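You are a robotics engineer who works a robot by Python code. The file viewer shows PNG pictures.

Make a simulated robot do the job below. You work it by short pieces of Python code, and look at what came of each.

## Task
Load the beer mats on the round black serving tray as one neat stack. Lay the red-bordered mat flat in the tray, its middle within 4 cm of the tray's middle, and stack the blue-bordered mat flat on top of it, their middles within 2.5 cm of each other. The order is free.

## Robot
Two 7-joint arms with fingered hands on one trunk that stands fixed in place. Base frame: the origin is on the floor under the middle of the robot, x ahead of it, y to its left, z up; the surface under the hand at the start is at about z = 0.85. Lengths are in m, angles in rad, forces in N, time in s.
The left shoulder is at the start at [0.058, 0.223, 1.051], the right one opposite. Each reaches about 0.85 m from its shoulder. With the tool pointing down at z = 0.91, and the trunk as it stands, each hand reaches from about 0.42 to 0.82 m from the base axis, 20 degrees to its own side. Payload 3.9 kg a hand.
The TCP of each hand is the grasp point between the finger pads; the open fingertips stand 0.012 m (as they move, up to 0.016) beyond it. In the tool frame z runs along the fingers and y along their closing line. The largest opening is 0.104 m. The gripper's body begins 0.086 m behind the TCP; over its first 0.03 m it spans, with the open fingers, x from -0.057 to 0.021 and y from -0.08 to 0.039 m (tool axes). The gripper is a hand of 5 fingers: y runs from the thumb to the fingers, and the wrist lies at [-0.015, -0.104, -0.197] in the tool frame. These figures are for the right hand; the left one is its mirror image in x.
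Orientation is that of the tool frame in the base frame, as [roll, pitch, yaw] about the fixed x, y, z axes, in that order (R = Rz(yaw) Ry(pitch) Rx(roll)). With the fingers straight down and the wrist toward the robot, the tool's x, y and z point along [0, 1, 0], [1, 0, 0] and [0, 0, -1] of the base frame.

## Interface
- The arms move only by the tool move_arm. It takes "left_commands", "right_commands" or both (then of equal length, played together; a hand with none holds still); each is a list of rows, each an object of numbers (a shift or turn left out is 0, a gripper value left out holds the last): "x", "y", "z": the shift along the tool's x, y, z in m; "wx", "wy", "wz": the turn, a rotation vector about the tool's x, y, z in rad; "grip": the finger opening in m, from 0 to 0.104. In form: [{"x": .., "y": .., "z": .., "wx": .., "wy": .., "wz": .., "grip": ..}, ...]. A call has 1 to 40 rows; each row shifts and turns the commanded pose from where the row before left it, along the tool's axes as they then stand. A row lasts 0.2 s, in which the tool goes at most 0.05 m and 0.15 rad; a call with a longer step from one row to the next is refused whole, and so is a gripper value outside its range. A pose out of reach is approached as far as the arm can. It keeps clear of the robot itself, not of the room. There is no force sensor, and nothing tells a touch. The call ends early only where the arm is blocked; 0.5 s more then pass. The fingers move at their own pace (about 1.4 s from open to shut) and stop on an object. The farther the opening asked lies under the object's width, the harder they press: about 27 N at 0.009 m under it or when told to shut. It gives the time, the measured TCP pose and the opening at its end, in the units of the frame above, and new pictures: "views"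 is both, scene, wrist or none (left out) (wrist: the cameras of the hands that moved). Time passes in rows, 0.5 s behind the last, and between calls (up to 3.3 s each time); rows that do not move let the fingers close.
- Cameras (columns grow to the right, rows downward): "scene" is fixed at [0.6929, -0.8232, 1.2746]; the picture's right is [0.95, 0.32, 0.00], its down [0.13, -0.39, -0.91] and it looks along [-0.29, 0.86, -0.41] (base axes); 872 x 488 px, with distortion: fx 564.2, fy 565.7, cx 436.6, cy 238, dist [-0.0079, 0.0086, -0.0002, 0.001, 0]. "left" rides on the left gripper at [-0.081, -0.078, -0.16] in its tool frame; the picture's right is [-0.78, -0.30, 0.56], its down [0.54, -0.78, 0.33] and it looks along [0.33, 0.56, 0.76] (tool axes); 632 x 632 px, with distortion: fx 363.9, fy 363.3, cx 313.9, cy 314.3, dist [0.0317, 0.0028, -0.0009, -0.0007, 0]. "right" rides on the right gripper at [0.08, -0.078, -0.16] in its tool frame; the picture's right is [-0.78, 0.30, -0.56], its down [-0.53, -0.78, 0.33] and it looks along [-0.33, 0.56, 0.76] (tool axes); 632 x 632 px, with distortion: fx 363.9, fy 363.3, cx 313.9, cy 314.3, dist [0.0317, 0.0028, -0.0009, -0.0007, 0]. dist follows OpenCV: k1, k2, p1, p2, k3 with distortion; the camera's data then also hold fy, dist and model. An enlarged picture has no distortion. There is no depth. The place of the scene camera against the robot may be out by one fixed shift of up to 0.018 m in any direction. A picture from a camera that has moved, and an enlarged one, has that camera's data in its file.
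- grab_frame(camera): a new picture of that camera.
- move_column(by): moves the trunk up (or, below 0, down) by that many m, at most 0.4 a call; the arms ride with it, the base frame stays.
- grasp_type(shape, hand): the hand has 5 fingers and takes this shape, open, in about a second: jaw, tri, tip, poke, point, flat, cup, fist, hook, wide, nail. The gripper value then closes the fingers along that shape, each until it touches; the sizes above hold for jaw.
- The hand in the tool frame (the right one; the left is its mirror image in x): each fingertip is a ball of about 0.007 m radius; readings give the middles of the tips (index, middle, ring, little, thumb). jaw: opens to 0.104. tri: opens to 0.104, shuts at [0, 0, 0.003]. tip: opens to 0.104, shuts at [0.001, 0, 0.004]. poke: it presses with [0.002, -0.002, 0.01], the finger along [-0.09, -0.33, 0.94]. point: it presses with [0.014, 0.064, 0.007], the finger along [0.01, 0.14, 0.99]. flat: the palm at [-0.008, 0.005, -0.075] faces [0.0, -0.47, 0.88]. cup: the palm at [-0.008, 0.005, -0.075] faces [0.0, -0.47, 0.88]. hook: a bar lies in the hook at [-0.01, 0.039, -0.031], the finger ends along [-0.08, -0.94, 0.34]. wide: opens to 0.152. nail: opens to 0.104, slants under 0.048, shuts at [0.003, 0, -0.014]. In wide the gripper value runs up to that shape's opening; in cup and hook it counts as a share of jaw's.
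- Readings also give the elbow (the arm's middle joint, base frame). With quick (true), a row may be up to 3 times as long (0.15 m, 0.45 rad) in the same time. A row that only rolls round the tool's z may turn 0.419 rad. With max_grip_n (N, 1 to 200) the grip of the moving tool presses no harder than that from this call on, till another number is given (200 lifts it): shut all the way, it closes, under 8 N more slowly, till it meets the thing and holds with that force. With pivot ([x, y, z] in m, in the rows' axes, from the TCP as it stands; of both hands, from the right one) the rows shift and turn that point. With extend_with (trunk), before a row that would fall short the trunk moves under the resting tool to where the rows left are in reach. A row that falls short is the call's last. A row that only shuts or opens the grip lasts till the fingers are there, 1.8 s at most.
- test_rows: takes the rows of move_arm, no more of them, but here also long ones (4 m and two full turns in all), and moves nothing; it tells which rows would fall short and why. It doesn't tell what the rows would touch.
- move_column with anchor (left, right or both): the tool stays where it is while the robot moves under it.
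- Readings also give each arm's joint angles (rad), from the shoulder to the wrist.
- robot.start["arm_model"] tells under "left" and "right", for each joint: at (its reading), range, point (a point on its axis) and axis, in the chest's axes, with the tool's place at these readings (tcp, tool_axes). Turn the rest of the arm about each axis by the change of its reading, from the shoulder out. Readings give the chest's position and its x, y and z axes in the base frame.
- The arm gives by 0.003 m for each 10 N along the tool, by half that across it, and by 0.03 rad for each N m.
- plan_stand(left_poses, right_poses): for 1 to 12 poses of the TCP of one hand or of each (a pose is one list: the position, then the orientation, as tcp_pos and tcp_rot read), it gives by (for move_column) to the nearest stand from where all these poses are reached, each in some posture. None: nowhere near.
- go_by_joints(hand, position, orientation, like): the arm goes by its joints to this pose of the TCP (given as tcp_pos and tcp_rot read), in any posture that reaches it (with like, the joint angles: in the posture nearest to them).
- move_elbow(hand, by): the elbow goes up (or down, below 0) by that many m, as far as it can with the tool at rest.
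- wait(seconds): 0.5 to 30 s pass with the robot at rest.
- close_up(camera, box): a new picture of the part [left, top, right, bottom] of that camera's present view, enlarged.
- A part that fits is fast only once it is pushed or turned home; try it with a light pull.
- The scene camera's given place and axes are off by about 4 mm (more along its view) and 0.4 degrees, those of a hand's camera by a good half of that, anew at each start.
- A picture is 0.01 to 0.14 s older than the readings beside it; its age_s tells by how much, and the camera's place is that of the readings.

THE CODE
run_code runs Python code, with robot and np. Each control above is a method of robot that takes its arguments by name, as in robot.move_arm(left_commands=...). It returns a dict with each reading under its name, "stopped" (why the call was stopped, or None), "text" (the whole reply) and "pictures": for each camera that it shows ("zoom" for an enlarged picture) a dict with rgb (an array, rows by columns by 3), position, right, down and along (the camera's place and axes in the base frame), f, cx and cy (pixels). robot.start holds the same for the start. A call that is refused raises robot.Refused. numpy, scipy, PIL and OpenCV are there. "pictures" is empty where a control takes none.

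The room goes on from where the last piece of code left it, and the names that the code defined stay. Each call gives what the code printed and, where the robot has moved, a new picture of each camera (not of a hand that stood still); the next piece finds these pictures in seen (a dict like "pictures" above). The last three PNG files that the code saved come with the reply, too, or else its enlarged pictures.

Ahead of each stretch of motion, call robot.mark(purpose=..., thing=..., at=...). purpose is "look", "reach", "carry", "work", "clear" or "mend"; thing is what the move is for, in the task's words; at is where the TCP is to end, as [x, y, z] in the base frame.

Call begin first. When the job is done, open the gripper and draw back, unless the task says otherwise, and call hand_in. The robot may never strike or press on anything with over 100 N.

Request:
begin()

```text
The code runs in /workdir/runs/start0.
time_s: 0.0
left_tcp_pos: [0.417, 0.4386, 1.0531]
left_tcp_rot: [-3.14, 0.003, 1.57]
left_width: 0.1035
left_shape: jaw
left_fingertips: [[-0.0059, 0.0577, 0.0025], [0.0108, 0.0589, 0.0028], [0.028, 0.0593, -0.0001], [0.0425, 0.0567, -0.0195], [0.0002, -0.0585, 0.002]]
left_joint angles: [1.147, 1.342, -0.138, 1.916, 1.429, -1.833, 0.379]
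left_elbow: [0.1289, 0.5411, 1.0248]
right_tcp_pos: [0.5394, 0.0538, 1.1264]
right_tcp_rot: [-3.14, 0.003, 1.572]
right_width: 0.1038
right_shape: jaw
right_fingertips: [[0.0055, 0.0581, 0.0027], [-0.0113, 0.0592, 0.004], [-0.0283, 0.0598, 0.0002], [-0.0429, 0.057, -0.0188], [-0.0003, -0.0586, 0.0025]]
right_joint angles: [2.208, 0.072, -1.316, 1.255, -1.815, 1.74, -2.0]
right_elbow: [0.3499, -0.2254, 1.2048]
trunk travel left (down, up): [-0.175, 0.216]
chest position: [0.0199, 0.0021, 1.0568]
chest axes: [[0.9858, -0.0006, -0.1681], [0.0002, 1.0, -0.0023], [0.1681, 0.0022, 0.9858]]
at 0 s; pictures: scene, right, left
```

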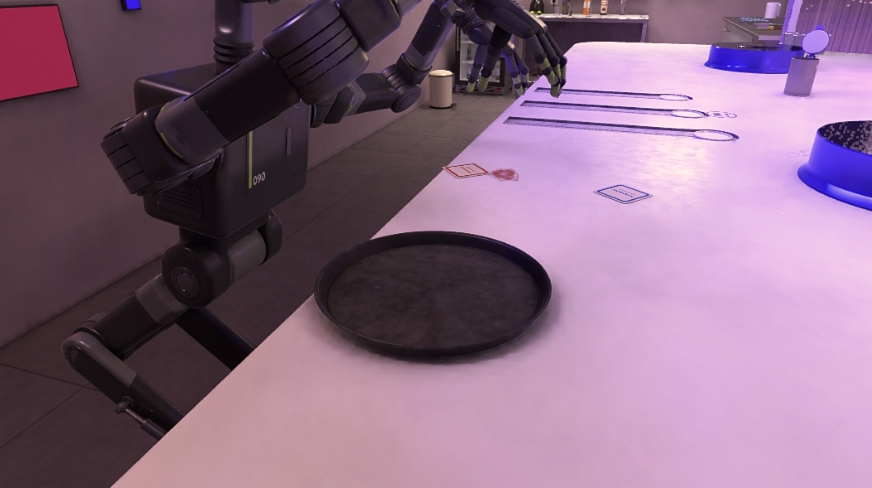

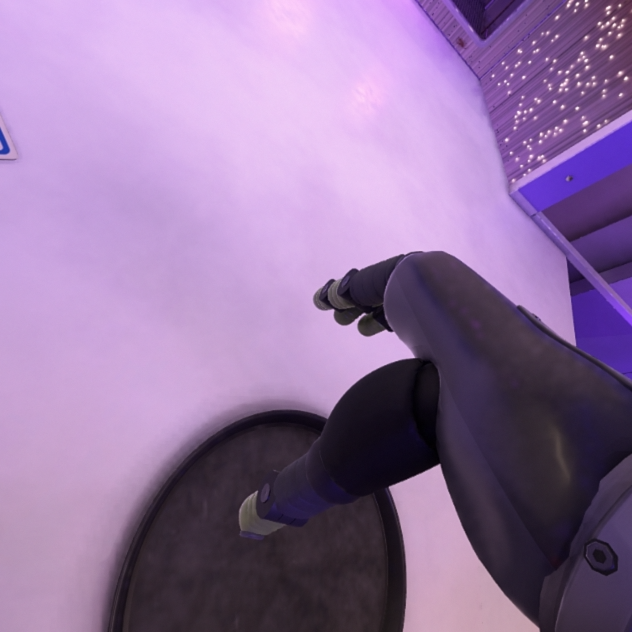

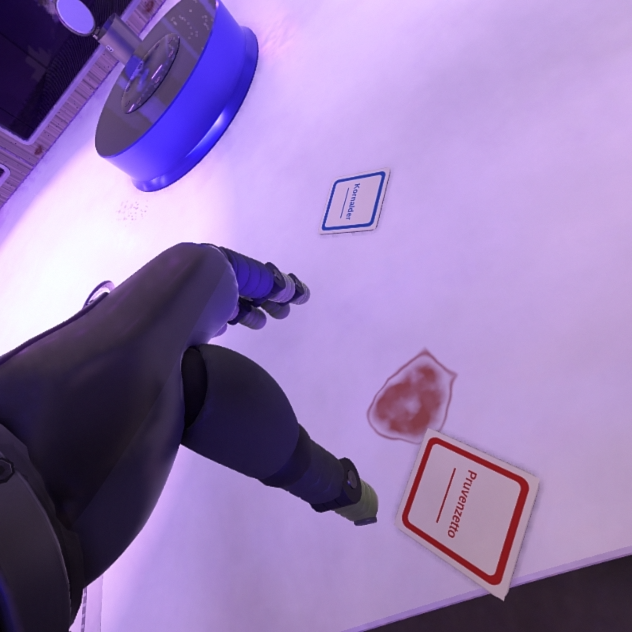

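```python
import json
s=robot.start
print({k:v for k,v in s.items() if k not in('pictures',)})
for c,p in s['pictures'].items():
    print(c,{k:(v if k!='rgb' else v.shape) for k,v in p.items()})
z1=robot.close_up(camera='scene',box=[420,140,540,200])
z2=robot.close_up(camera='scene',box=[570,165,680,225])
z3=robot.close_up(camera='left',box=[360,400,580,620])
for z in (z1,z2,z3):
    print({k:(v if k!='rgb' else v.shape) for k,v in z['pictures']['zoom'].items()})
```

```text
{'stopped': None, 'text': 'time_s: 0.0\nleft_tcp_pos: [0.417, 0.4386, 1.0531]\nleft_tcp_rot: [-3.14, 0.003, 1.57]\nleft_width: 0.1035\nleft_shape: jaw\nleft_fingertips: [[-0.0059, 0.0577, 0.0025], [0.0108, 0.0589, 0.0028], [0.028, 0.0593, -0.0001], [0.0425, 0.0567, -0.0195], [0.0002, -0.0585, 0.002]]\nleft_joint angles: [1.147, 1.342, -0.138, 1.916, 1.429, -1.833, 0.379]\nleft_elbow: [0.1289, 0.5411, 1.0248]\nright_tcp_pos: [0.5394, 0.0538, 1.1264]\nright_tcp_rot: [-3.14, 0.003, 1.572]\nright_width: 0.1038\nright_shape: jaw\nright_fingertips: [[0.0055, 0.0581, 0.0027], [-0.0113, 0.0592, 0.004], [-0.0283, 0.0598, 0.0002], [-0.0429, 0.057, -0.0188], [-0.0003, -0.0586, 0.0025]]\nright_joint angles: [2.208, 0.072, -1.316, 1.255, -1.815, 1.74, -2.0]\nright_elbow: [0.3499, -0.2254, 1.2048]\ntrunk travel left (down, up): [-0.175, 0.216]\nchest position: [0.0199, 0.0021, 1.0568]\nchest axes: [[0.9858, -0.0006, -0.1681], [0.0002, 1.0, -0.0023], [0.1681, 0.0022, 0.9858]]', 'time_s': 0.0, 'left_tcp_pos': [0.417, 0.4386, 1.0531], 'left_tcp_rot': [-3.14, 0.003, 1.57], 'left_width': 0.1035, 'left_shape': 'jaw', 'left_fingertips': [[-0.0059, 0.0577, 0.0025], [0.0108, 0.0589, 0.0028], [0.028, 0.0593, -0.0001], [0.0425, 0.0567, -0.0195], [0.0002, -0.0585, 0.002]], 'left_joint angles': [1.147, 1.342, -0.138, 1.916,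 1.429, -1.833, 0.379], 'left_elbow': [0.1289, 0.5411, 1.0248], 'right_tcp_pos': [0.5394, 0.0538, 1.1264], 'right_tcp_rot': [-3.14, 0.003, 1.572], 'right_width': 0.1038, 'right_shape': 'jaw', 'right_fingertips': [[0.0055, 0.0581, 0.0027], [-0.0113, 0.0592, 0.004], [-0.0283, 0.0598, 0.0002], [-0.0429, 0.057, -0.0188], [-0.0003, -0.0586, 0.0025]], 'right_joint angles': [2.208, 0.072, -1.316, 1.255, -1.815, 1.74, -2.0], 'right_elbow': [0.3499, -0.2254, 1.2048], 'trunk travel left (down, up)': [-0.175, 0.216], 'chest position': [0.0199, 0.0021, 1.0568], 'chest axes': [[0.9858, -0.0006, -0.1681], [0.0002, 1.0, -0.0023], [0.1681, 0.0022, 0.9858]], 'arm_model': {'left': {'at': [1.14598, 1.34163, -0.13753, 1.91602, 1.42925, -1.83207, 0.37926], 'range': [[-1.15192, 2.96706], [-0.40143, 2.56563], [-2.56563, 2.56563], [0.03491, 2.51327], [-2.86234, 2.86234], [-2.00713, 2.00713], [-3.00197, 3.00197]], 'point': [[0.0382, 0.1511, 0.0008], [0.0382, 0.2207, 0.0009], [0.0585, 0.3164, -0.008], [0.1165, 0.5391, -0.012], [0.1653, 0.5223, 0.0723], [0.2532, 0.4482, 0.2428], [0.2932, 0.4483, 0.205]], 'axis': [[0.0004, -1.0, -0.0022], [0.4107, -0.0019, 0.9118], [-0.2068, -0.9741, 0.0911], [0.8233, -0.2236, -0.5217], [-0.4274, 0.3606, -0.829], [-0.2537, -0.928, -0.2729], [-0.7279, -0.0026, 0.6856]], 'slides': [False, False, False, False, False, False, False], 'tcp': [0.3894, 0.4339, 0.0659], 'tool_axes': [[-0.0002, 1.0, 0.0037], [0.9857, -0.0005, 0.1687], [0.1687, 0.0036, -0.9857]]}, 'right': {'at': [2.20767, 0.07103, -1.31615, 1.25419, -1.81584, 1.74062, -2.00102], 'range': [[-1.15192, 2.96706], [-0.40143, 2.56563], [-2.56563, 2.56563], [0.03491, 2.51327], [-2.86234, 2.86234], [-2.00713, 2.00713], [-3.00197, 3.00197]], 'point': [[0.0383, -0.1559, 0.0001], [0.0383, -0.2254, -0.0001], [0.1171, -0.2325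, 0.0583], [0.2989, -0.2297, 0.1995], [0.33, -0.1506, 0.2497], [0.3627, 0.0333, 0.3357], [0.4027, 0.0335, 0.298]], 'axis': [[0.0004, -1.0, -0.0022], [0.5959, 0.002, -0.803], [0.801, -0.072, 0.5943], [-0.591, -0.2533, 0.7659], [0.1587, 0.8944, 0.4182], [-0.6239, 0.4192, -0.6595], [0.7273, 0.0028, -0.6863]], 'slides': [False, False, False, False, False, False, False], 'tcp': [0.4987, 0.049, 0.1589], 'tool_axes': [[-0.0004, 1.0, 0.0036], [0.9858, -0.0002, 0.1678], [0.1678, 0.0036, -0.9858]]}}}
scene {'position': array([ 0.6929, -0.8232,  1.2746]), 'right': array([0.9474, 0.3201, 0.    ]), 'down': array([ 0.1322, -0.3913, -0.9107]), 'along': array([-0.2916,  0.8628, -0.413 ]), 'f': 564.2, 'cx': 436.6, 'cy': 238.0, 'fy': 565.7, 'dist': array([-0.0079,  0.0086, -0.0002,  0.001 ,  0.    ]), 'model': 'radial', 'age_s': 0.024, 'rgb': (488, 872, 3)}
right {'position': array([0.4607, 0.1345, 1.2859]), 'right': array([ 0.2974, -0.7753,  0.5573]), 'down': array([-0.7772, -0.5355, -0.3303]), 'along': array([ 0.5545, -0.3349, -0.7618]), 'f': 363.9, 'cx': 313.9, 'cy': 314.3, 'fy': 363.3, 'dist': array([ 0.0317,  0.0028, -0.0009, -0.0007,  0.    ]), 'model': 'radial', 'age_s': 0.031, 'rgb': (632, 632, 3)}
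left {'position': array([0.3378, 0.3588, 1.2142]), 'right': array([-0.2987, -0.7755, -0.5562]), 'down': array([-0.7759,  0.5366, -0.3317]), 'along': array([ 0.5558,  0.3324, -0.7619]), 'f': 363.9, 'cx': 313.9, 'cy': 314.3, 'fy': 363.3, 'dist': array([ 0.0317,  0.0028, -0.0009, -0.0007,  0.    ]), 'model': 'radial', 'age_s': 0.021, 'rgb': (632, 632, 3)}
{'position': array([ 0.6929, -0.8232,  1.2746]), 'right': array([0.9474, 0.3201, 0.    ]), 'down': array([ 0.1322, -0.3913, -0.9107]), 'along': array([-0.2916,  0.8628, -0.413 ]), 'f': 4099.6, 'cx': 120.7, 'cy': 736.4, 'age_s': 0.024, 'rgb': (487, 872, 3)}
{'position': array([ 0.6929, -0.8232,  1.2746]), 'right': array([0.9474, 0.3201, 0.    ]), 'down': array([ 0.1322, -0.3913, -0.9107]), 'along': array([-0.2916,  0.8628, -0.413 ]), 'f': 4472.6, 'cx': -1057.6, 'cy': 583.5, 'age_s': 0.024, 'rgb': (487, 872, 3)}
{'position': array([0.3378, 0.3588, 1.2142]), 'right': array([-0.2987, -0.7755, -0.5562]), 'down': array([-0.7759,  0.5366, -0.3317]), 'along': array([ 0.5558,  0.3324, -0.7619]), 'f': 1062.7, 'cx': -132.2, 'cy': -245.4, 'age_s': 0.021, 'rgb': (632, 632, 3)}
at 0 s; pictures: 002_zoom.png, 003_zoom.png, 004_zoom.png
```

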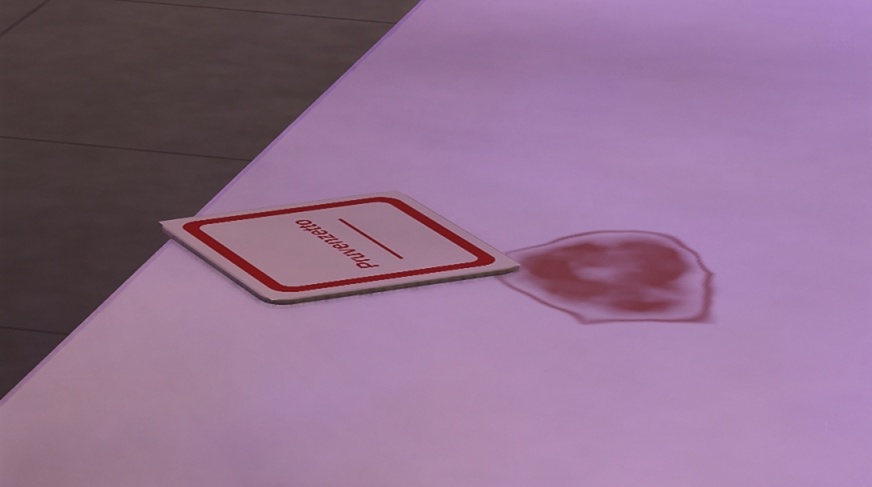

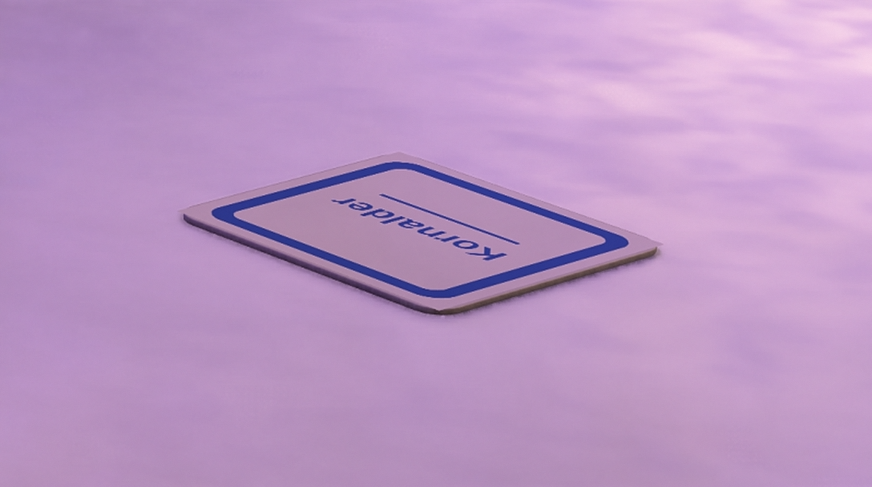

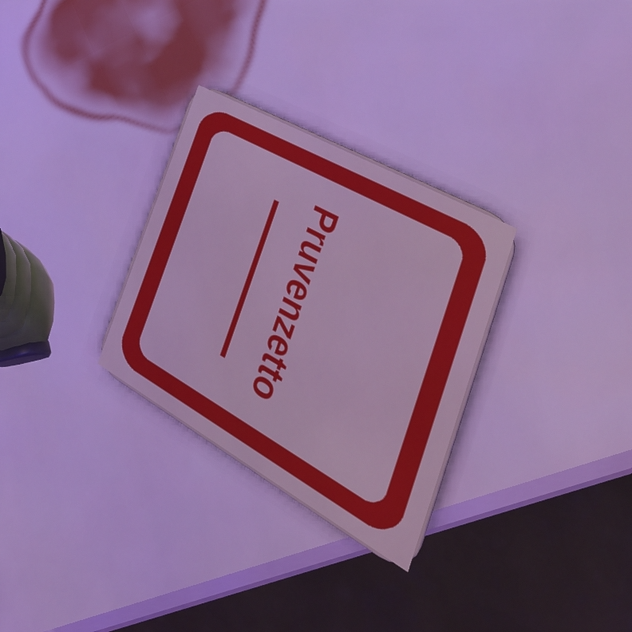

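```python
import cv2
from scipy.spatial.transform import Rotation as Rot
def ray(p,u,v):
    if 'dist' in p and p['dist'] is not None:
        K=np.array([[p['f'],0,p['cx']],[0,p.get('fy',p['f']),p['cy']],[0,0,1]])
        x,y=cv2.undistortPoints(np.array([[[u,v]]],float),K,np.array(p['dist'],float))[0,0]
    else:
        x,y=(u-p['cx'])/p['f'],(v-p['cy'])/p['f']
    d=np.array(p['along'])+x*np.array(p['right'])+y*np.array(p['down'])
    return np.array(p['position']),d/np.linalg.norm(d)
def onz(p,u,v,z):
    o,d=ray(p,u,v); return o+d*(z-o[2])/d[2]
def proj(p,X):
    X=np.atleast_2d(X)-p['position']
    c=np.stack([X@p['right'],X@p['down'],X@p['along']],1)
    K=np.array([[p['f'],0,p['cx']],[0,p.get('fy',p['f']),p['cy']],[0,0,1]])
    d=np.array(p['dist'],float) if p.get('dist') is not None else np.zeros(5)
    return cv2.projectPoints(c,np.zeros(3),np.zeros(3),K,d)[0][:,0]
def tri(rays):
    A=np.zeros((3,3));b=np.zeros(3)
    for o,d in rays:
        M=np.eye(3)-np.outer(d,d);A+=M;b+=M@o
    X=np.linalg.solve(A,b)
    return X,[float(np.linalg.norm(np.cross(X-o,d))) for o,d in rays]
Z1,Z2,Z3=[z['pictures']['zoom'] for z in (z1,z2,z3)]
np.set_printoptions(precision=4,suppress=True)
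redS=[(159,222),(398,191),(521,266),(271,301)]
redL=[(409,571),(100,362),(199,86),(516,228)]
for a,b in zip(redS,redL):
    print(tri([ray(Z1,*a),ray(Z3,*b)]), onz(Z1,*a,0.852), onz(Z3,*b,0.852))
z4=robot.close_up(camera='left',box=[300,150,410,260]);Z4=z4['pictures']['zoom']
z5=robot.close_up(camera='scene',box=[300,215,570,370]);Z5=z5['pictures']['zoom']
z6=robot.close_up(camera='right',box=[0,90,100,190]);Z6=z6['pictures']['zoom']
```

```text
(array([0.2804, 0.4533, 0.858 ]), [0.004879077147784584, 0.004879077147784584]) [0.2694 0.4711 0.852 ] [0.2842 0.4562 0.852 ]
(array([0.3486, 0.512 , 0.8598]), [0.005040308333810431, 0.005040308333810364]) [0.338  0.5329 0.852 ] [0.3537 0.5173 0.852 ]
(array([0.4083, 0.4451, 0.8597]), [0.0049297307248552386, 0.004929730724855284]) [0.3994 0.463  0.852 ] [0.4148 0.4488 0.852 ]
(array([0.3409, 0.3853, 0.8581]), [0.0051366765745902935, 0.005136676574590415]) [0.3309 0.4009 0.852 ] [0.3459 0.3873 0.852 ]
at 0 s; pictures: 005_zoom.png, 006_zoom.png, 007_zoom.png
```

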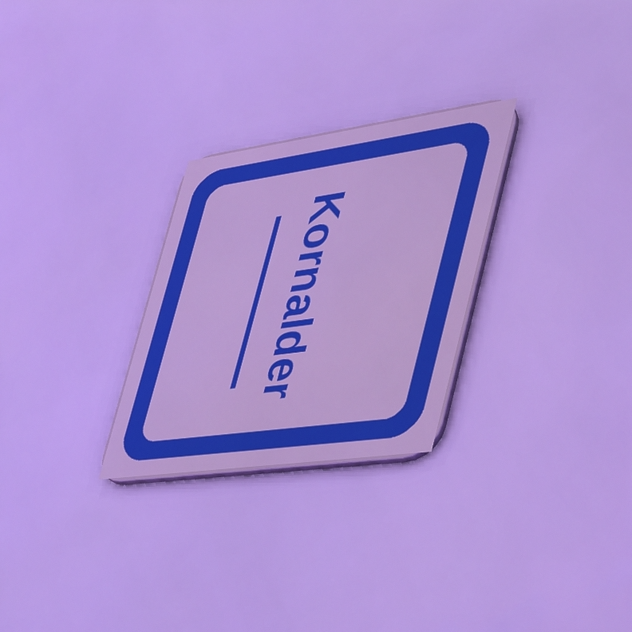

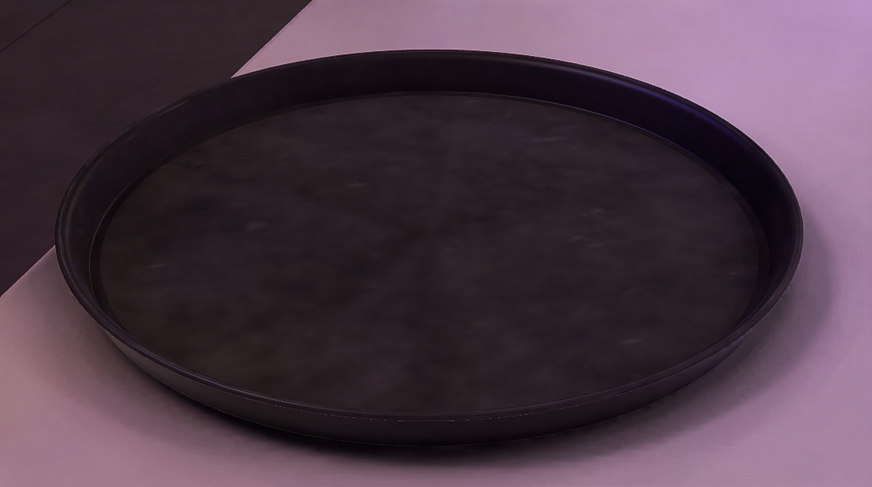

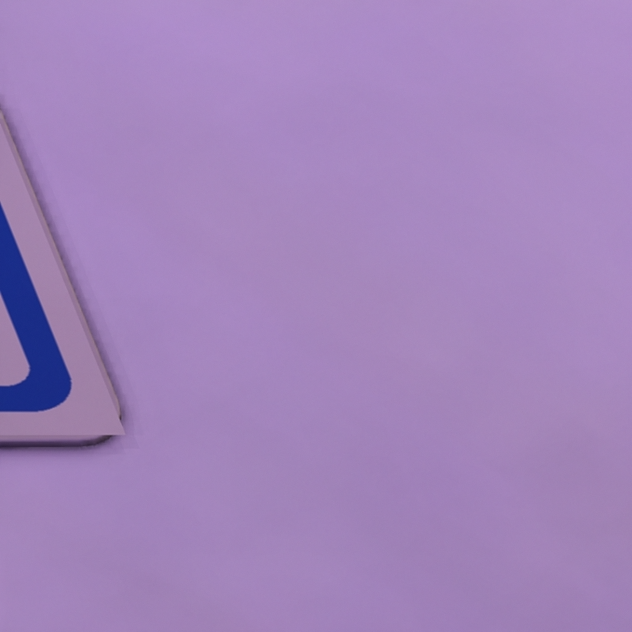

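```python
blueL=[(102,478),(187,160),(516,100),(433,452)]
blueS=[(181,211),(398,153),(662,245),(441,310)]
for b in blueL: print('L',onz(Z4,*b,0.853))
for b in blueS: print('S',onz(Z2,*b,0.853))
print('R',onz(Z6,123,435,0.853))
for b in blueL: print(tri([ray(Z4,*b),ray(Z6,123,435)]))
P=s['pictures']
# edge of counter in the left picture
for uv in [(632,450),(100,632)]: print('edge',onz(Z3,*uv,0.85))
for uv in [(632,472),(112,632)]: print('edge',onz(Z3,*uv,0.85))
for uv in [(425,0),(0,402)]: print('edgeS',onz(Z1,*uv,0.85))
print(onz(P['scene'],112,487,0.85),onz(P['scene'],575,44,0.85))
from PIL import Image
Image.fromarray(P['right']['rgb']).resize((1264,1264),Image.LANCZOS).save('r.png')
```

```text
L [0.7147 0.4656 0.853 ]
L [0.7876 0.4089 0.853 ]
L [0.7286 0.3372 0.853 ]
L [0.6567 0.3942 0.853 ]
S [0.6426 0.4073 0.853 ]
S [0.6981 0.4787 0.853 ]
S [0.7697 0.4211 0.853 ]
S [0.7138 0.3496 0.853 ]
R [0.7226 0.3374 0.853 ]
(array([0.8664, 0.475 , 0.6667]), [0.048598873299831834, 0.04859887329983165])
(array([0.7543, 0.3788, 0.8463]), [0.03835006349897809, 0.038350063498978126])
(array([0.7214, 0.3366, 0.8577]), [0.0017295149725829347, 0.0017295149725827237])
(array([0.8235, 0.4157, 0.674 ]), [0.007381178391160803, 0.007381178391160811])
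edge [0.2938 0.392  0.85  ]
edge [0.2906 0.5495 0.85  ]
edge [0.2898 0.3948 0.85  ]
edge [0.2898 0.5457 0.85  ]
edgeS [0.2758 0.8057 0.85  ]
edgeS [0.2789 0.2866 0.85  ]
[ 0.2864 -0.5601  0.85  ] [0.2512 3.7181 0.85  ]
at 0 s; pictures: r.png
```

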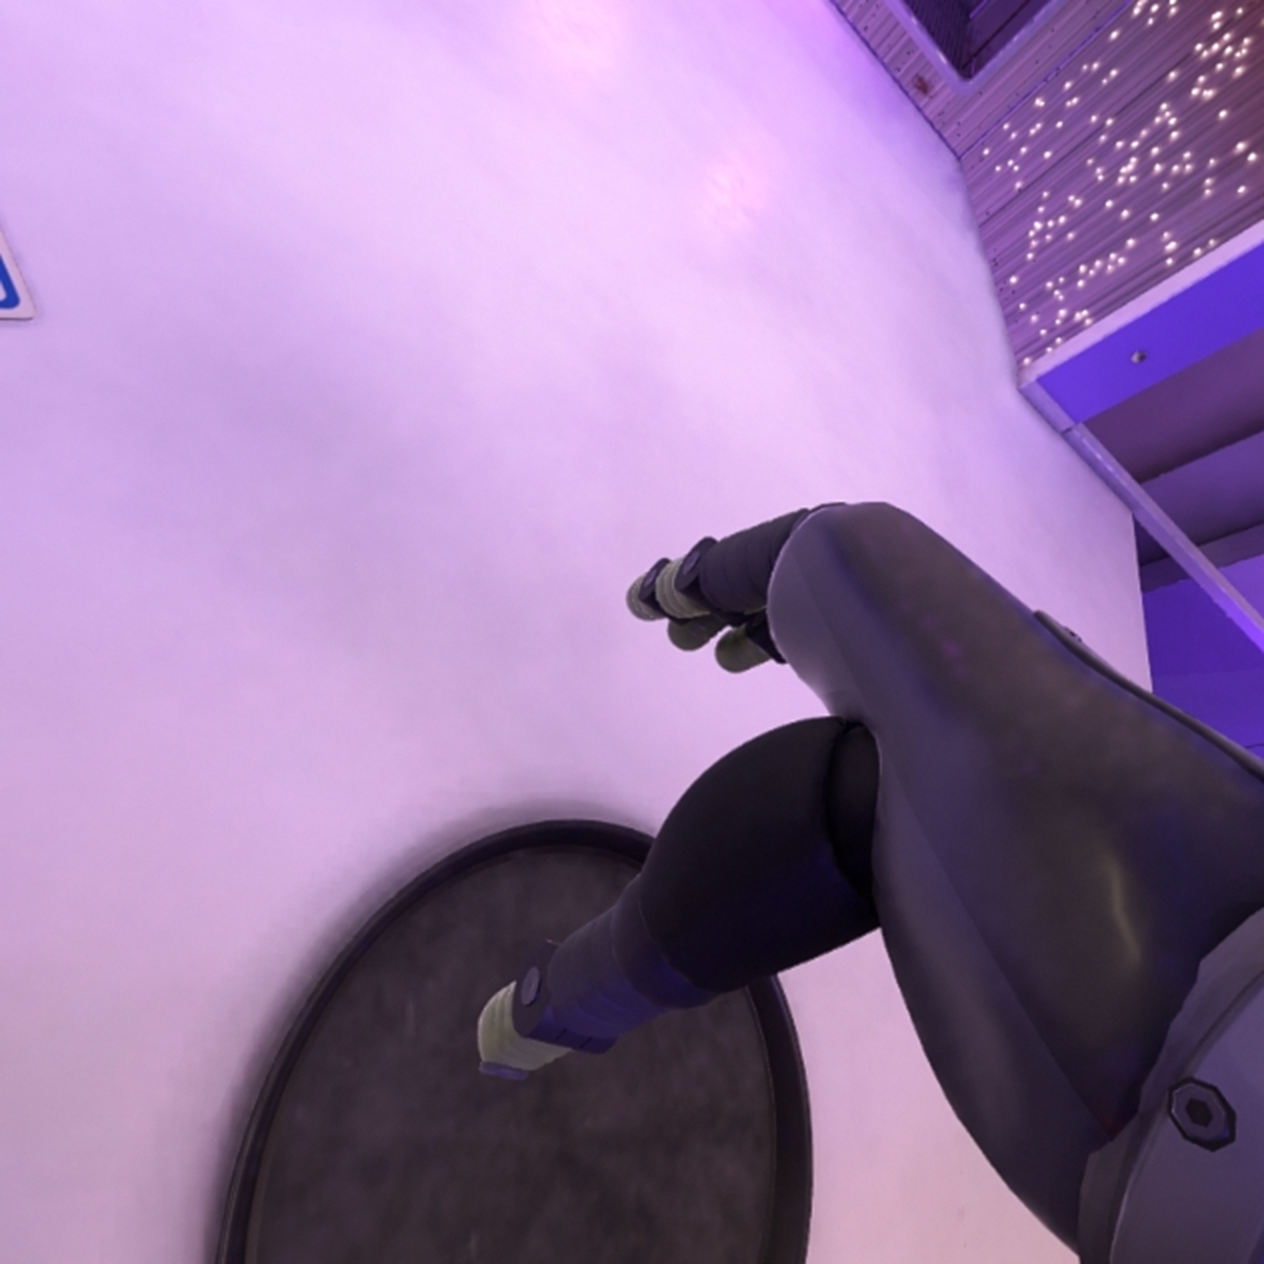

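```python
za=robot.close_up(camera='scene',box=[440,0,600,110]);Za=za['pictures']['zoom']
zb=robot.close_up(camera='left',box=[455,545,555,625]);Zb=zb['pictures']['zoom']
zc=robot.close_up(camera='left',box=[280,430,400,550]);Zc=zc['pictures']['zoom']
```

```text
at 0 s; pictures: 008_zoom.png, 009_zoom.png, 010_zoom.png
```

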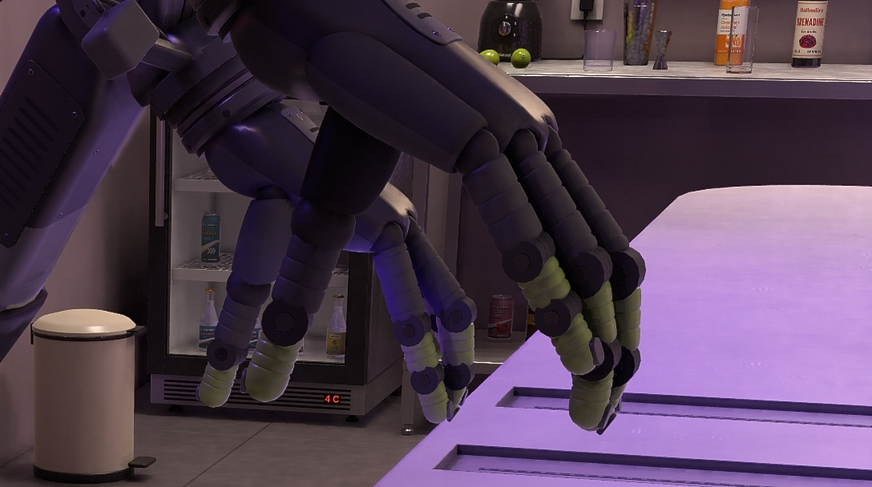

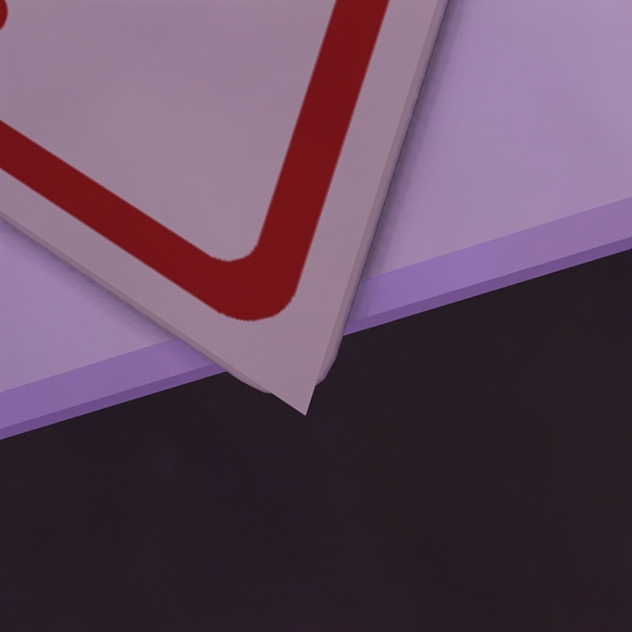

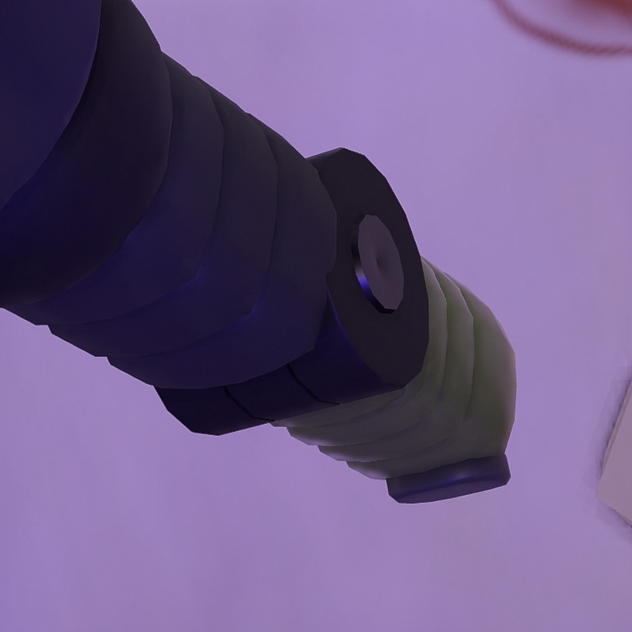

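```python
from scipy.optimize import least_squares
def circ(pts):
    pts=np.array(pts)[:,:2]
    r=least_squares(lambda q:np.linalg.norm(pts-q[:2],axis=1)-q[2],[*pts.mean(0),0.16])
    return r.x,np.abs(r.fun).max()
rimS=[(55,235),(100,148),(232,78),(420,49),(600,70),(740,130),(803,232),(740,335),(600,399),(420,421),(250,402),(110,333)]
rimR=[(219,1260),(240,1130),(290,1020),(370,915),(460,848),(560,820),(640,830),(790,1010),(812,1160),(806,1260)]
for z in (0.865,0.87,0.875,0.88,0.885):
    print(z,circ([onz(Z5,*p,z) for p in rimS]),circ([onz(P['right'],p[0]/2-.25,p[1]/2-.25,z) for p in rimR]))
flS=[(90,265),(125,190),(250,120),(420,92),(600,115),(720,175),(769,255)]
for z in (0.85,0.855,0.86): print(z,circ([onz(Z5,*p,z) for p in flS]))

AM=s['arm_model']
def chest(r): return np.array(r['chest position']),np.array(r['chest axes']).T
def fk(hand,q,ch):
    m=AM[hand];T=np.eye(4);pts=[]
    for i in range(7):
        a=np.array(m['axis'][i]);p=np.array(m['point'][i])
        pts.append((T@np.r_[p,1])[:3])
        R=Rot.from_rotvec(a/np.linalg.norm(a)*(q[i]-m['at'][i])).as_matrix()
        Ti=np.eye(4);Ti[:3,:3]=R;Ti[:3,3]=p-R@p;T=T@Ti
    pos=(T@np.r_[m['tcp'],1])[:3];R=T[:3,:3]@np.array(m['tool_axes']).T
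    c,C=ch
    return c+C@pos,C@R,[c+C@p for p in pts]
ch0=chest(s)
print(fk('left',s['left_joint angles'],ch0))
def Rdown(a): # tool y heading a (deg) in base, z down
    a=np.radians(a);y=np.array([np.cos(a),np.sin(a),0]);z=np.array([0,0,-1.]);return np.stack([np.cross(y,z),y,z],1)
def eul(R): return Rot.from_matrix(R).as_euler('xyz')
for hand in ('left','right'):
  for name,p in dict(edge45=[0.273,0.45,0.85],edge30=[0.273,0.30,0.85],edge20=[0.273,0.20,0.85],blue=[0.72,0.40,0.865],red=[0.35,0.45,0.865],tray=[0.45,-0.09,0.865]).items():
    out=[]
    for a in (-135,-90,-45,0,45,90):
        r=robot.plan_stand(**{hand+'_poses':[list(p)+list(eul(Rdown(a)))]})
        out.append((a,r.get('by',r['text'])))
    print(hand,name,out)
```

```text
0.865 (array([ 0.4458, -0.1104,  0.1789]), np.float64(0.002680234819575328)) (array([ 0.4557, -0.1382,  0.1783]), np.float64(0.0021787650682243698))
0.87 (array([ 0.4488, -0.1191,  0.1767]), np.float64(0.0026475171097484207)) (array([ 0.4558, -0.1349,  0.1762]), np.float64(0.002152882851329585))
0.875 (array([ 0.4518, -0.1278,  0.1745]), np.float64(0.0026147993977928274)) (array([ 0.4558, -0.1317,  0.1741]), np.float64(0.0021270006327333))
0.88 (array([ 0.4548, -0.1365,  0.1723]), np.float64(0.002582081687015847)) (array([ 0.4559, -0.1284,  0.1719]), np.float64(0.0021011184164840824))
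0.885 (array([ 0.4578, -0.1452,  0.1701]), np.float64(0.0025493639767212306)) (array([ 0.4559, -0.1252,  0.1698]), np.float64(0.002075236197945002))
0.85 (array([ 0.4485, -0.1168,  0.1611]), np.float64(0.000945331616297368))
0.855 (array([ 0.4514, -0.1251,  0.1592]), np.float64(0.0009341995918221435))
0.86 (array([ 0.4542, -0.1334,  0.1573]), np.float64(0.000923067567200897))
(array([0.4147, 0.4361, 1.0555]), array([[ 0.0002,  1.0001,  0.0004],
       [ 1.    , -0.0003,  0.0022],
       [ 0.0022,  0.0004, -1.0001]]), [array([0.0577, 0.1532, 1.0508]), array([0.0578, 0.2228, 1.0508]), array([0.0763, 0.3185, 1.0384]), array([0.1328, 0.5411, 1.0243]), array([0.195 , 0.5245, 1.0993]), array([0.3102, 0.4507, 1.2528]), array([0.3433, 0.4507, 1.2088])])
left edge45 [(-135, 0.0), (-90, 0.0), (-45, 0.0), (0, 0.0), (45, 0.1), (90, 0.0)]
left edge30 [(-135, 0.0), (-90, 0.0), (-45, 0.1), (0, 0.2), (45, 0.2), (90, 0.2)]
left edge20 [(-135, 0.0), (-90, 0.0), (-45, 0.2), (0, 0.2), (45, 0.2), (90, 0.0)]
left blue [(-135, None), (-90, None), (-45, None), (0, -0.1), (45, -0.1), (90, None)]
left red [(-135, 0.0), (-90, 0.0), (-45, 0.0), (0, 0.0), (45, 0.0), (90, 0.0)]
left tray [(-135, 0.0), (-90, 0.0), (-45, 0.0), (0, 0.0), (45, 0.0), (90, 0.0)]
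right edge45 [(-135, None), (-90, None), (-45, None), (0, None), (45, None), (90, None)]
right edge30 [(-135, None), (-90, None), (-45, None), (0, None), (45, None), (90, 0.0)]
right edge20 [(-135, None), (-90, None), (-45, None), (0, 0.1), (45, 0.0), (90, 0.0)]
right blue [(-135, None), (-90, None), (-45, None), (0, None), (45, None), (90, None)]
right red [(-135, None), (-90, None), (-45, None), (0, None), (45, None), (90, None)]
right tray [(-135, 0.0), (-90, 0.0), (-45, 0.0), (0, 0.0), (45, 0.0), (90, 0.0)]
at 0 s; pictures: scene
```

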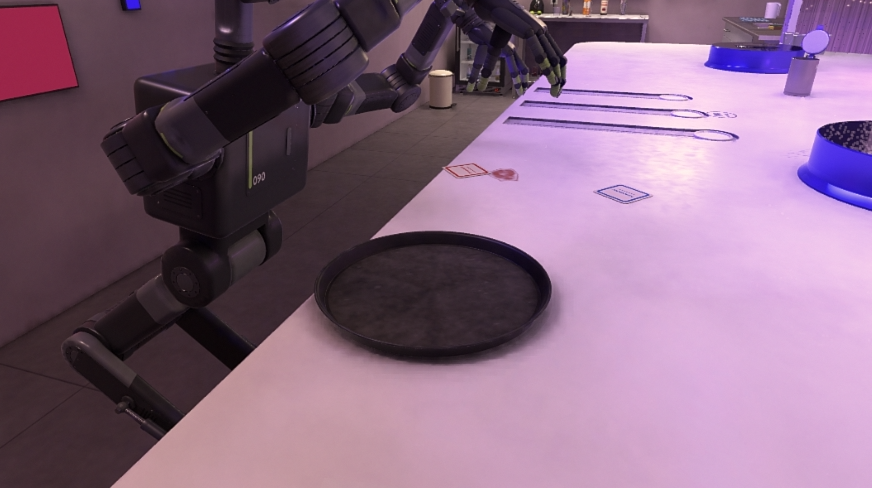

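```python
def Rof(r,hand): return Rot.from_euler('xyz',r[hand+'_tcp_rot']).as_matrix()
def step(p0,R0,p1,R1,g=None):
    d=R0.T@(np.array(p1)-np.array(p0));w=Rot.from_matrix(R0.T@R1).as_rotvec()
    row=dict(x=float(d[0]),y=float(d[1]),z=float(d[2]),wx=float(w[0]),wy=float(w[1]),wz=float(w[2]))
    if g is not None: row['grip']=float(g)
    return row
def rows_of(p0,R0,poses):
    rows=[]
    for q in poses:
        p,R=q[0],q[1];g=q[2] if len(q)>2 else None
        rows.append(step(p0,R0,p,R,g));p0,R0=np.array(p),R
    return rows
pL=np.array(s['left_tcp_pos']);RL=Rof(s,'left')
def T(poses,hand='left',r=None):
    r=r or s
    t=robot.test_rows(**{hand+'_commands':rows_of(r[hand+'_tcp_pos'],Rof(r,hand),poses)})
    print(t['text']);return t
T([([0.36,0.445,0.865],Rdown(-48.7)),([0.315,0.45,0.865],Rdown(-90)),([0.273,0.45,0.855],Rdown(-90)),([0.3,0.45,0.92],Rdown(-90))])
for a in (0,-20,-39,-60):
    print(a);T([([0.73,0.395,0.865],Rdown(a))])
def ik(hand,p,R,q0,ch,w=0.02):
    rg=np.array(AM[hand]['range'])
    def f(q):
        pp,RR,_=fk(hand,q,ch)
        return np.r_[(pp-p)*10,Rot.from_matrix(R.T@RR).as_rotvec(),w*(q-q0)]
    r=least_squares(f,np.clip(q0,rg[:,0]+1e-3,rg[:,1]-1e-3),bounds=(rg[:,0],rg[:,1]))
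    pp,RR,pts=fk(hand,r.x,ch)
    return r.x,np.linalg.norm(pp-p),np.linalg.norm(r.fun[3:6]),pts[3]
q=np.array(s['left_joint angles'])
for p,a in [([0.36,0.445,0.865],-48.7),([0.315,0.45,0.865],-90),([0.273,0.45,0.855],-90),([0.4,0.2,0.93],-80),([0.44,-0.11,0.865],-70),([0.55,0.2,0.93],-40),([0.73,0.395,0.865],0),([0.73,0.395,0.865],-39)]:
    q,e,er,el=ik('left',np.array(p),Rdown(a),q,ch0);print(p,a,q,round(e,4),round(er,3),el)
```

```text
every row is in reach
left fingertips at the last pose, as now bent (base frame): [[0.293, 0.391, 0.918], [0.31, 0.39, 0.917], [0.327, 0.389, 0.921], [0.342, 0.392, 0.94], [0.299, 0.508, 0.92]]
0
every row is in reach
left fingertips at the last pose, as now bent (base frame): [[0.787, 0.389, 0.864], [0.788, 0.406, 0.863], [0.789, 0.423, 0.867], [0.786, 0.438, 0.886], [0.67, 0.395, 0.865]]
-20
every row is in reach
left fingertips at the last pose, as now bent (base frame): [[0.781, 0.369, 0.864], [0.788, 0.385, 0.863], [0.795, 0.4, 0.867], [0.797, 0.415, 0.886], [0.673, 0.415, 0.865]]
-39
left hand would fall short: row 1 (row 1: the arm is stretched; short by 0.019 m and 0.035 rad; the last pose is in reach with the trunk moved by -0.05 m; with extend_with the robot looks for a place from which the rows are in reach)
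left fingertips at the last pose, as now bent (base frame): [[0.77, 0.353, 0.864], [0.782, 0.366, 0.863], [0.793, 0.379, 0.867], [0.8, 0.392, 0.886], [0.683, 0.432, 0.865]]
-60
left hand would fall short: row 1 (row 1: the arm is stretched; short by 0.057 m and 0.157 rad; no clear posture reaches the last pose from here; it does with the tool turned by [0.262, -0.454, 0.0] rad about the base axes; with extend_with the robot looks for a place from which the rows are in reach)
left fingertips at the last pose, as now bent (base frame): [[0.753, 0.341, 0.864], [0.768, 0.349, 0.863], [0.783, 0.357, 0.867], [0.795, 0.367, 0.886], [0.699, 0.446, 0.865]]
[0.36, 0.445, 0.865] -48.7 [ 1.2108  1.8422 -1.1285  1.9162  2.1772 -1.0191 -0.9205] 0.0 0.002 [0.0013 0.5432 1.0936]
[0.315, 0.45, 0.865] -90 [ 1.2422  1.7461 -1.1198  1.7747  2.2909 -1.4996 -1.5664] 0.0 0.0 [0.0273 0.5484 1.0772]
[0.273, 0.45, 0.855] -90 [ 1.242   1.8824 -1.21    1.882   2.3287 -1.4374 -1.6485] 0.0 0.0 [-0.0115  0.5403  1.0963]
[0.4, 0.2, 0.93] -80 [ 1.6296  1.1836 -1.1796  2.0679  1.9855 -1.276  -0.509 ] 0.0 0.001 [0.1986 0.5191 1.0431]
[0.44, -0.11, 0.865] -70 [ 1.6021  0.2634 -1.3812  1.7814  1.2913 -1.1266  0.3004] 0.0 0.001 [0.3767 0.2891 1.0109]
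[0.55, 0.2, 0.93] -40 [ 1.6535  0.9375 -1.2146  1.7612  1.5001 -1.2215  0.12  ] 0.0 0.0 [0.2666 0.4757 1.0401]
[0.73, 0.395, 0.865] 0 [ 1.6569  0.6829 -1.3053  0.7817  1.3169 -1.0315  0.0933] 0.0 0.001 [0.3236 0.4145 1.0344]
[0.73, 0.395, 0.865] -39 [ 1.7164  0.4491 -1.0385  0.1377  1.6061 -1.2152 -1.0852] 0.0033 0.072 [0.3605 0.3494 1.0543]
at 0 s; pictures: scene
```

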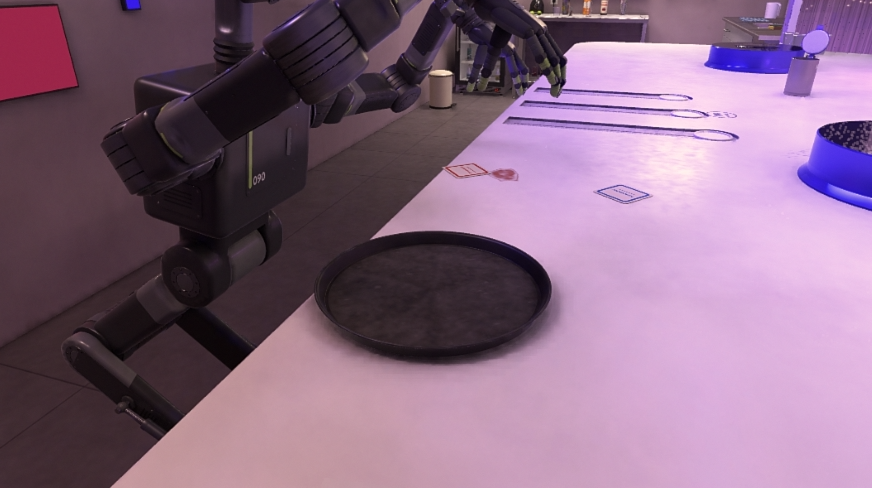

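```python
from scipy.spatial.transform import Slerp
from scipy.interpolate import PchipInterpolator
def path(p0,R0,way,n,g0=None,g1=None,gspan=(0,1),ease=True):
    """way: list of (pos,R); smooth curve through them, n poses"""
    ps=np.array([p0]+[w[0] for w in way],float);Rs=Rot.from_matrix(np.array([R0]+[w[1] for w in way]))
    seg=[max(np.linalg.norm(ps[i+1]-ps[i]),(Rs[i].inv()*Rs[i+1]).magnitude()/3,1e-4) for i in range(len(ps)-1)]
    t=np.r_[0,np.cumsum(seg)];t/=t[-1]
    fp=PchipInterpolator(t,ps);fr=Slerp(t,Rs);out=[]
    for k in range(1,n+1):
        u=k/n
        e=(0.35*u+0.65*(3*u*u-2*u**3)) if ease else u
        e=min(e,1.0)
        g=None
        if g1 is not None: g=g0+(g1-g0)*np.clip((u-gspan[0])/(gspan[1]-gspan[0]),0,1)
        out.append((fp(e),fr(e).as_matrix(),g))
    return out
def chk(rows):
    return max(np.linalg.norm([r['x'],r['y'],r['z']]) for r in rows),max(np.linalg.norm([r['wx'],r['wy'],r['wz']]) for r in rows)
def show(r,h='left'):
    print('stopped',r['stopped']);
    for k in ('tcp_pos','tcp_rot','width','fingertips','joint angles','elbow'): print(h,k,r.get(h+'_'+k))
    print('chest',r.get('chest position'))
def tipsW(r,h='left'):
    return np.array(r[h+'_tcp_pos'])+np.array(r[h+'_fingertips'])@Rof(r,h).T
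Cr=np.array([0.3497,0.4524]);ar=41.3
u=np.array([np.cos(np.radians(ar)),np.sin(np.radians(ar))])
hov=np.r_[Cr+0.012*u,0.893]
robot.mark(purpose='reach',thing='red-bordered mat',at=hov.tolist())
r=robot.grasp_type(shape='tri',hand='left');show(r)
pl=path(r['left_tcp_pos'],Rof(r,'left'),[(hov,Rdown(ar-90))],14,0.104,0.055)
pr=path(r['right_tcp_pos'],Rof(r,'right'),[([0.41,-0.41,1.09],Rdown(10))],14)
rl=rows_of(r['left_tcp_pos'],Rof(r,'left'),pl);rr=rows_of(r['right_tcp_pos'],Rof(r,'right'),pr)
print(chk(rl),chk(rr))
print(robot.test_rows(left_commands=rl,right_commands=rr)['text'])
```

```text
stopped None
left tcp_pos [0.4172, 0.4385, 1.0535]
left tcp_rot [-3.14, 0.003, 1.57]
left width 0.102
left fingertips [[-0.0091, 0.0584, 0.0026], [0.0086, 0.0589, 0.0046], [0.0252, -0.0076, -0.0521], [0.0371, -0.0078, -0.0566], [0.0002, -0.0585, 0.002]]
left joint angles [1.152, 1.337, -0.141, 1.913, 1.428, -1.836, 0.379]
left elbow [0.1333, 0.5405, 1.0242]
chest [0.0198, 0.0021, 1.0568]
(np.float64(0.016217011681863326), np.float64(0.07996679652301515)) (np.float64(0.04543509487717215), np.float64(0.016328701338658165))
every row is in reach
left fingertips at the last pose, as now bent (base frame): [[0.389, 0.41, 0.891], [0.403, 0.421, 0.89], [0.371, 0.481, 0.946], [0.38, 0.49, 0.95], [0.318, 0.504, 0.892]]
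right fingertips at the last pose, as now bent (base frame): [[0.465, -0.394, 1.088], [0.469, -0.411, 1.087], [0.472, -0.428, 1.091], [0.473, -0.443, 1.11], [0.351, -0.42, 1.089]]
at 1 s; pictures: scene
```

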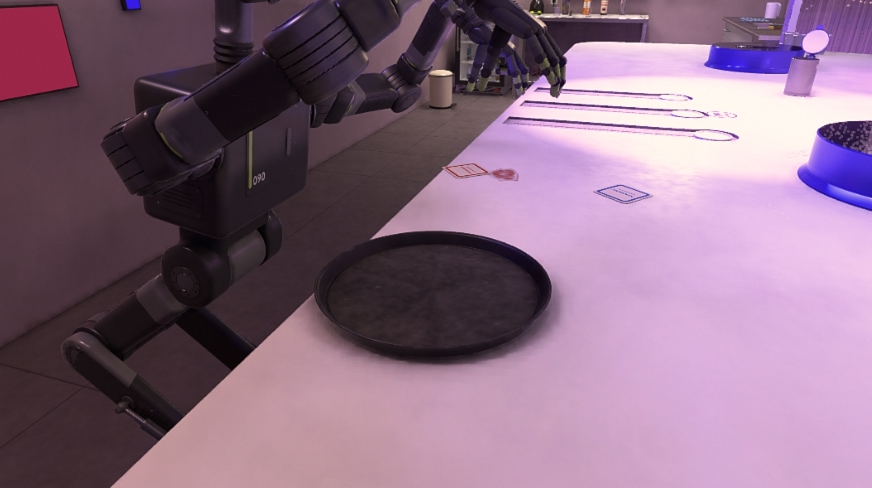

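```python
r=robot.move_arm(left_commands=rl,right_commands=rr,views='both');show(r);show(r,'right')
cmd=(hov.copy(),Rdown(ar-90))
A1=r['pictures']
print(tipsW(r))
```

```text
stopped None
left tcp_pos [0.3568, 0.4607, 0.8934]
left tcp_rot [-3.137, -0.008, 0.719]
left width 0.0557
left fingertips [[-0.0085, 0.0343, 0.0045], [0.0092, 0.0339, 0.0037], [0.0253, -0.0067, -0.0555], [0.0361, -0.0076, -0.0618], [0.0002, -0.0358, 0.0025]]
left joint angles [0.038, 1.103, 0.731, 1.871, 1.695, -1.751, -0.681]
left elbow [0.0535, 0.523, 0.9138]
chest [0.0182, -0.0004, 1.0568]
stopped None
right tcp_pos [0.4097, -0.4098, 1.0909]
right tcp_rot [3.137, -0.005, 1.738]
right width 0.1038
right fingertips [[0.0055, 0.0581, 0.0027], [-0.0113, 0.0592, 0.004], [-0.0283, 0.0598, 0.0002], [-0.0429, 0.057, -0.0188], [-0.0003, -0.0586, 0.0025]]
right joint angles [2.087, 1.436, -1.121, 1.859, -1.466, 1.689, -2.845]
right elbow [0.1133, -0.5474, 1.0788]
chest [0.0182, -0.0004, 1.0568]
[[0.373  0.4293 0.8887]
 [0.3861 0.4413 0.8896]
 [0.3713 0.4819 0.9491]
 [0.3788 0.4897 0.9555]
 [0.3334 0.4878 0.8911]]
at 5 s; pictures: scene, right, left
```

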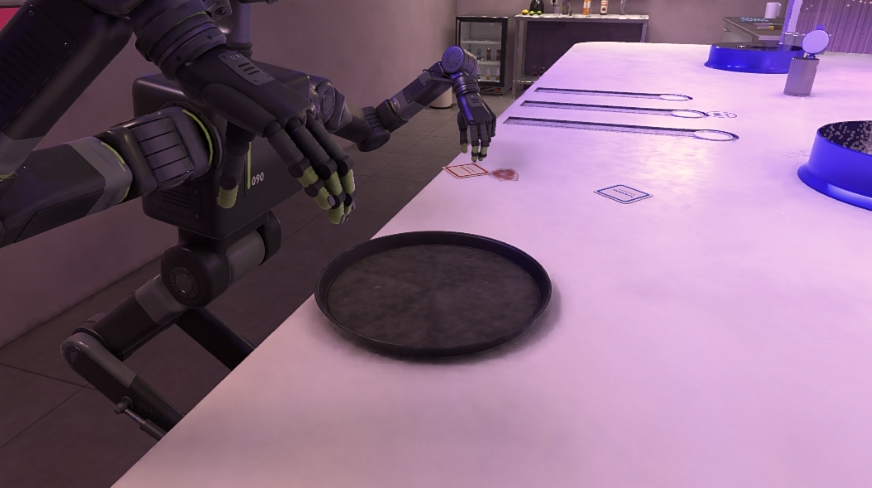

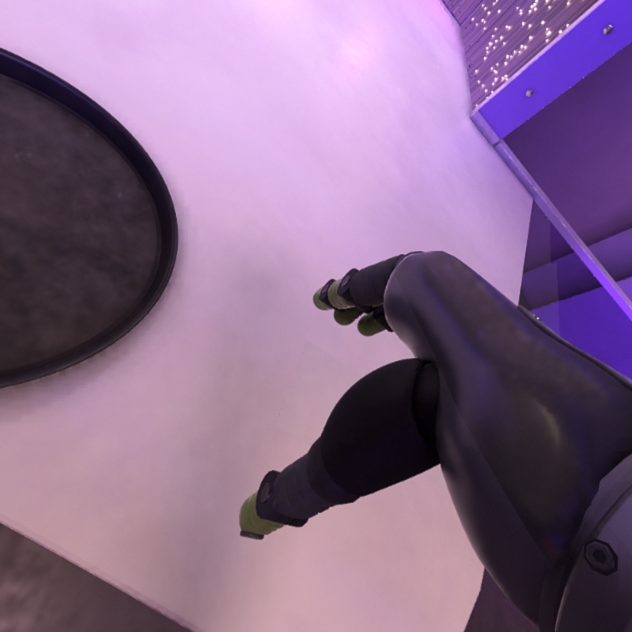

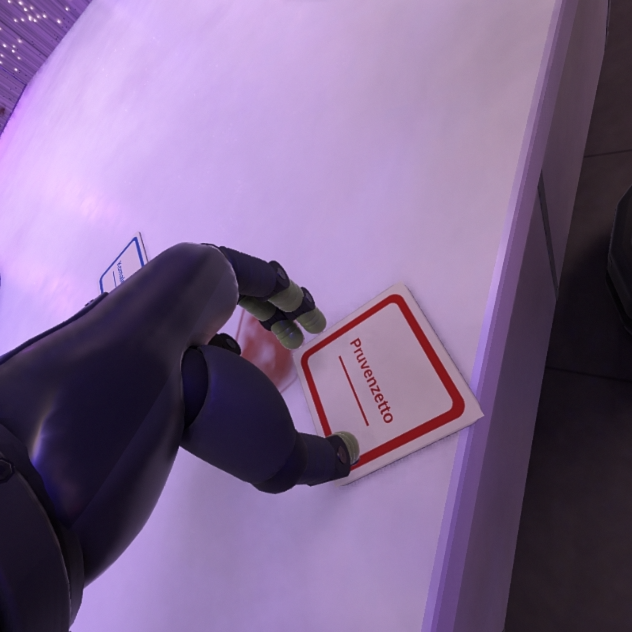

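```python
zd=robot.close_up(camera='left',box=[280,270,500,490]);Zd=zd['pictures']['zoom']
def topview(p,cx,cy,z,half=0.08,res=0.0002):
    n=int(2*half/res)
    ii,jj=np.mgrid[0:n,0:n]
    X=np.stack([cx+half-(ii+.5)*res,cy+half-(jj+.5)*res,np.full(ii.shape,z)],-1).reshape(-1,3)
    Xc=X-p['position'];c=np.stack([Xc@p['right'],Xc@p['down'],Xc@p['along']],1)
    x=c[:,0]/c[:,2];y=c[:,1]/c[:,2]
    if p.get('dist') is not None:
        k1,k2,p1,p2,k3=p['dist'];r2=x*x+y*y;f=1+k1*r2+k2*r2**2+k3*r2**3
        x,y=x*f+2*p1*x*y+p2*(r2+2*x*x),y*f+p1*(r2+2*y*y)+2*p2*x*y
    uu=(p['f']*x+p['cx']).reshape(n,n).astype('f4');vv=(p.get('fy',p['f'])*y+p['cy']).reshape(n,n).astype('f4')
    return cv2.remap(np.ascontiguousarray(p['rgb']),uu,vv,cv2.INTER_CUBIC)
def colmask(rgb,col):
    a=rgb.astype(float)+1
    if col=='red': return (a[...,0]/a[...,1]>2.2)&(a[...,0]/a[...,2]>1.7)&(a[...,0]>45)
    return (a[...,2]/a[...,0]>2.0)&(a[...,2]/a[...,1]>1.6)&(a[...,2]>60)
def sdf(xy,h,rc):
    q=np.abs(xy)-(h-rc)
    return np.linalg.norm(np.maximum(q,0),axis=1)+np.minimum(q.max(1),0)-rc
def edgepts(p,col):
    m=colmask(p['rgb'],col).astype('u1')
    cs,_=cv2.findContours(m,cv2.RETR_LIST,cv2.CHAIN_APPROX_NONE)
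    return np.concatenate([c[:,0] for c in cs if len(c)>60]).astype(float)
def rays(p,uv):
    if p.get('dist') is not None:
        K=np.array([[p['f'],0,p['cx']],[0,p.get('fy',p['f']),p['cy']],[0,0,1]])
        xy=cv2.undistortPoints(uv[:,None,:],K,np.array(p['dist'],float))[:,0]
    else: xy=(uv-[p['cx'],p['cy']])/p['f']
    return p['along']+xy[:,:1]*p['right']+xy[:,1:]*p['down']
def fitmat(p,col,z,c0,a0,h=None,verbose=False):
    uv=edgepts(p,col);d=rays(p,uv);X=p['position']+d*((z-p['position'][2])/d[:,2:])
    X=X[:,:2]
    def loc(q,X):
        a=np.radians(q[2]);return (X-q[:2])@np.array([[np.cos(a),-np.sin(a)],[np.sin(a),np.cos(a)]])
    q=np.array([c0[0],c0[1],a0,0.0385,0.0022])
    for thr in (0.010,0.006,0.003,0.0012):
        e=np.abs(sdf(loc(q,X),q[3],0.007))-q[4];Y=X[np.abs(e)<thr]
        f=(lambda q:sdf(loc(q,Y),q[3],0.007)) if thr>0.005 else (lambda q:np.abs(sdf(loc(q,Y),q[3],0.007))-q[4])
        o=least_squares(f,q,loss='soft_l1',f_scale=thr/4,x_scale=[.001,.001,1,.001,.001]);q=o.x
    return q,len(Y),float(np.std(o.fun))
for z in (0.848,0.853,0.858):
    print(z,fitmat(Z3,'red',z,Cr,ar),fitmat(Zd,'red',z,Cr,ar))
Image.fromarray(np.hstack([topview(Z3,*Cr,0.853),topview(Zd,*Cr,0.853)])).save('t.png')
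```

```text
0.848 (array([ 0.3499,  0.4539, 41.5563,  0.0398,  0.0024]), 2039, 0.00017635219680617304) (array([ 0.3547,  0.4489, 41.634 ,  0.0402,  0.0025]), 2238, 0.00017836179584029122)
0.853 (array([ 0.3497,  0.4526, 41.5559,  0.0393,  0.0024]), 2039, 0.00018043403616448912) (array([ 0.352 ,  0.4492, 41.6344,  0.0392,  0.0024]), 2239, 0.00018602375715681162)
0.858 (array([ 0.3496,  0.4513, 41.5556,  0.0388,  0.0023]), 2039, 0.00018484987974530287) (array([ 0.3493,  0.4496, 41.6337,  0.0383,  0.0023]), 2240, 0.00019454853959516953)
at 5 s; pictures: t.png
```

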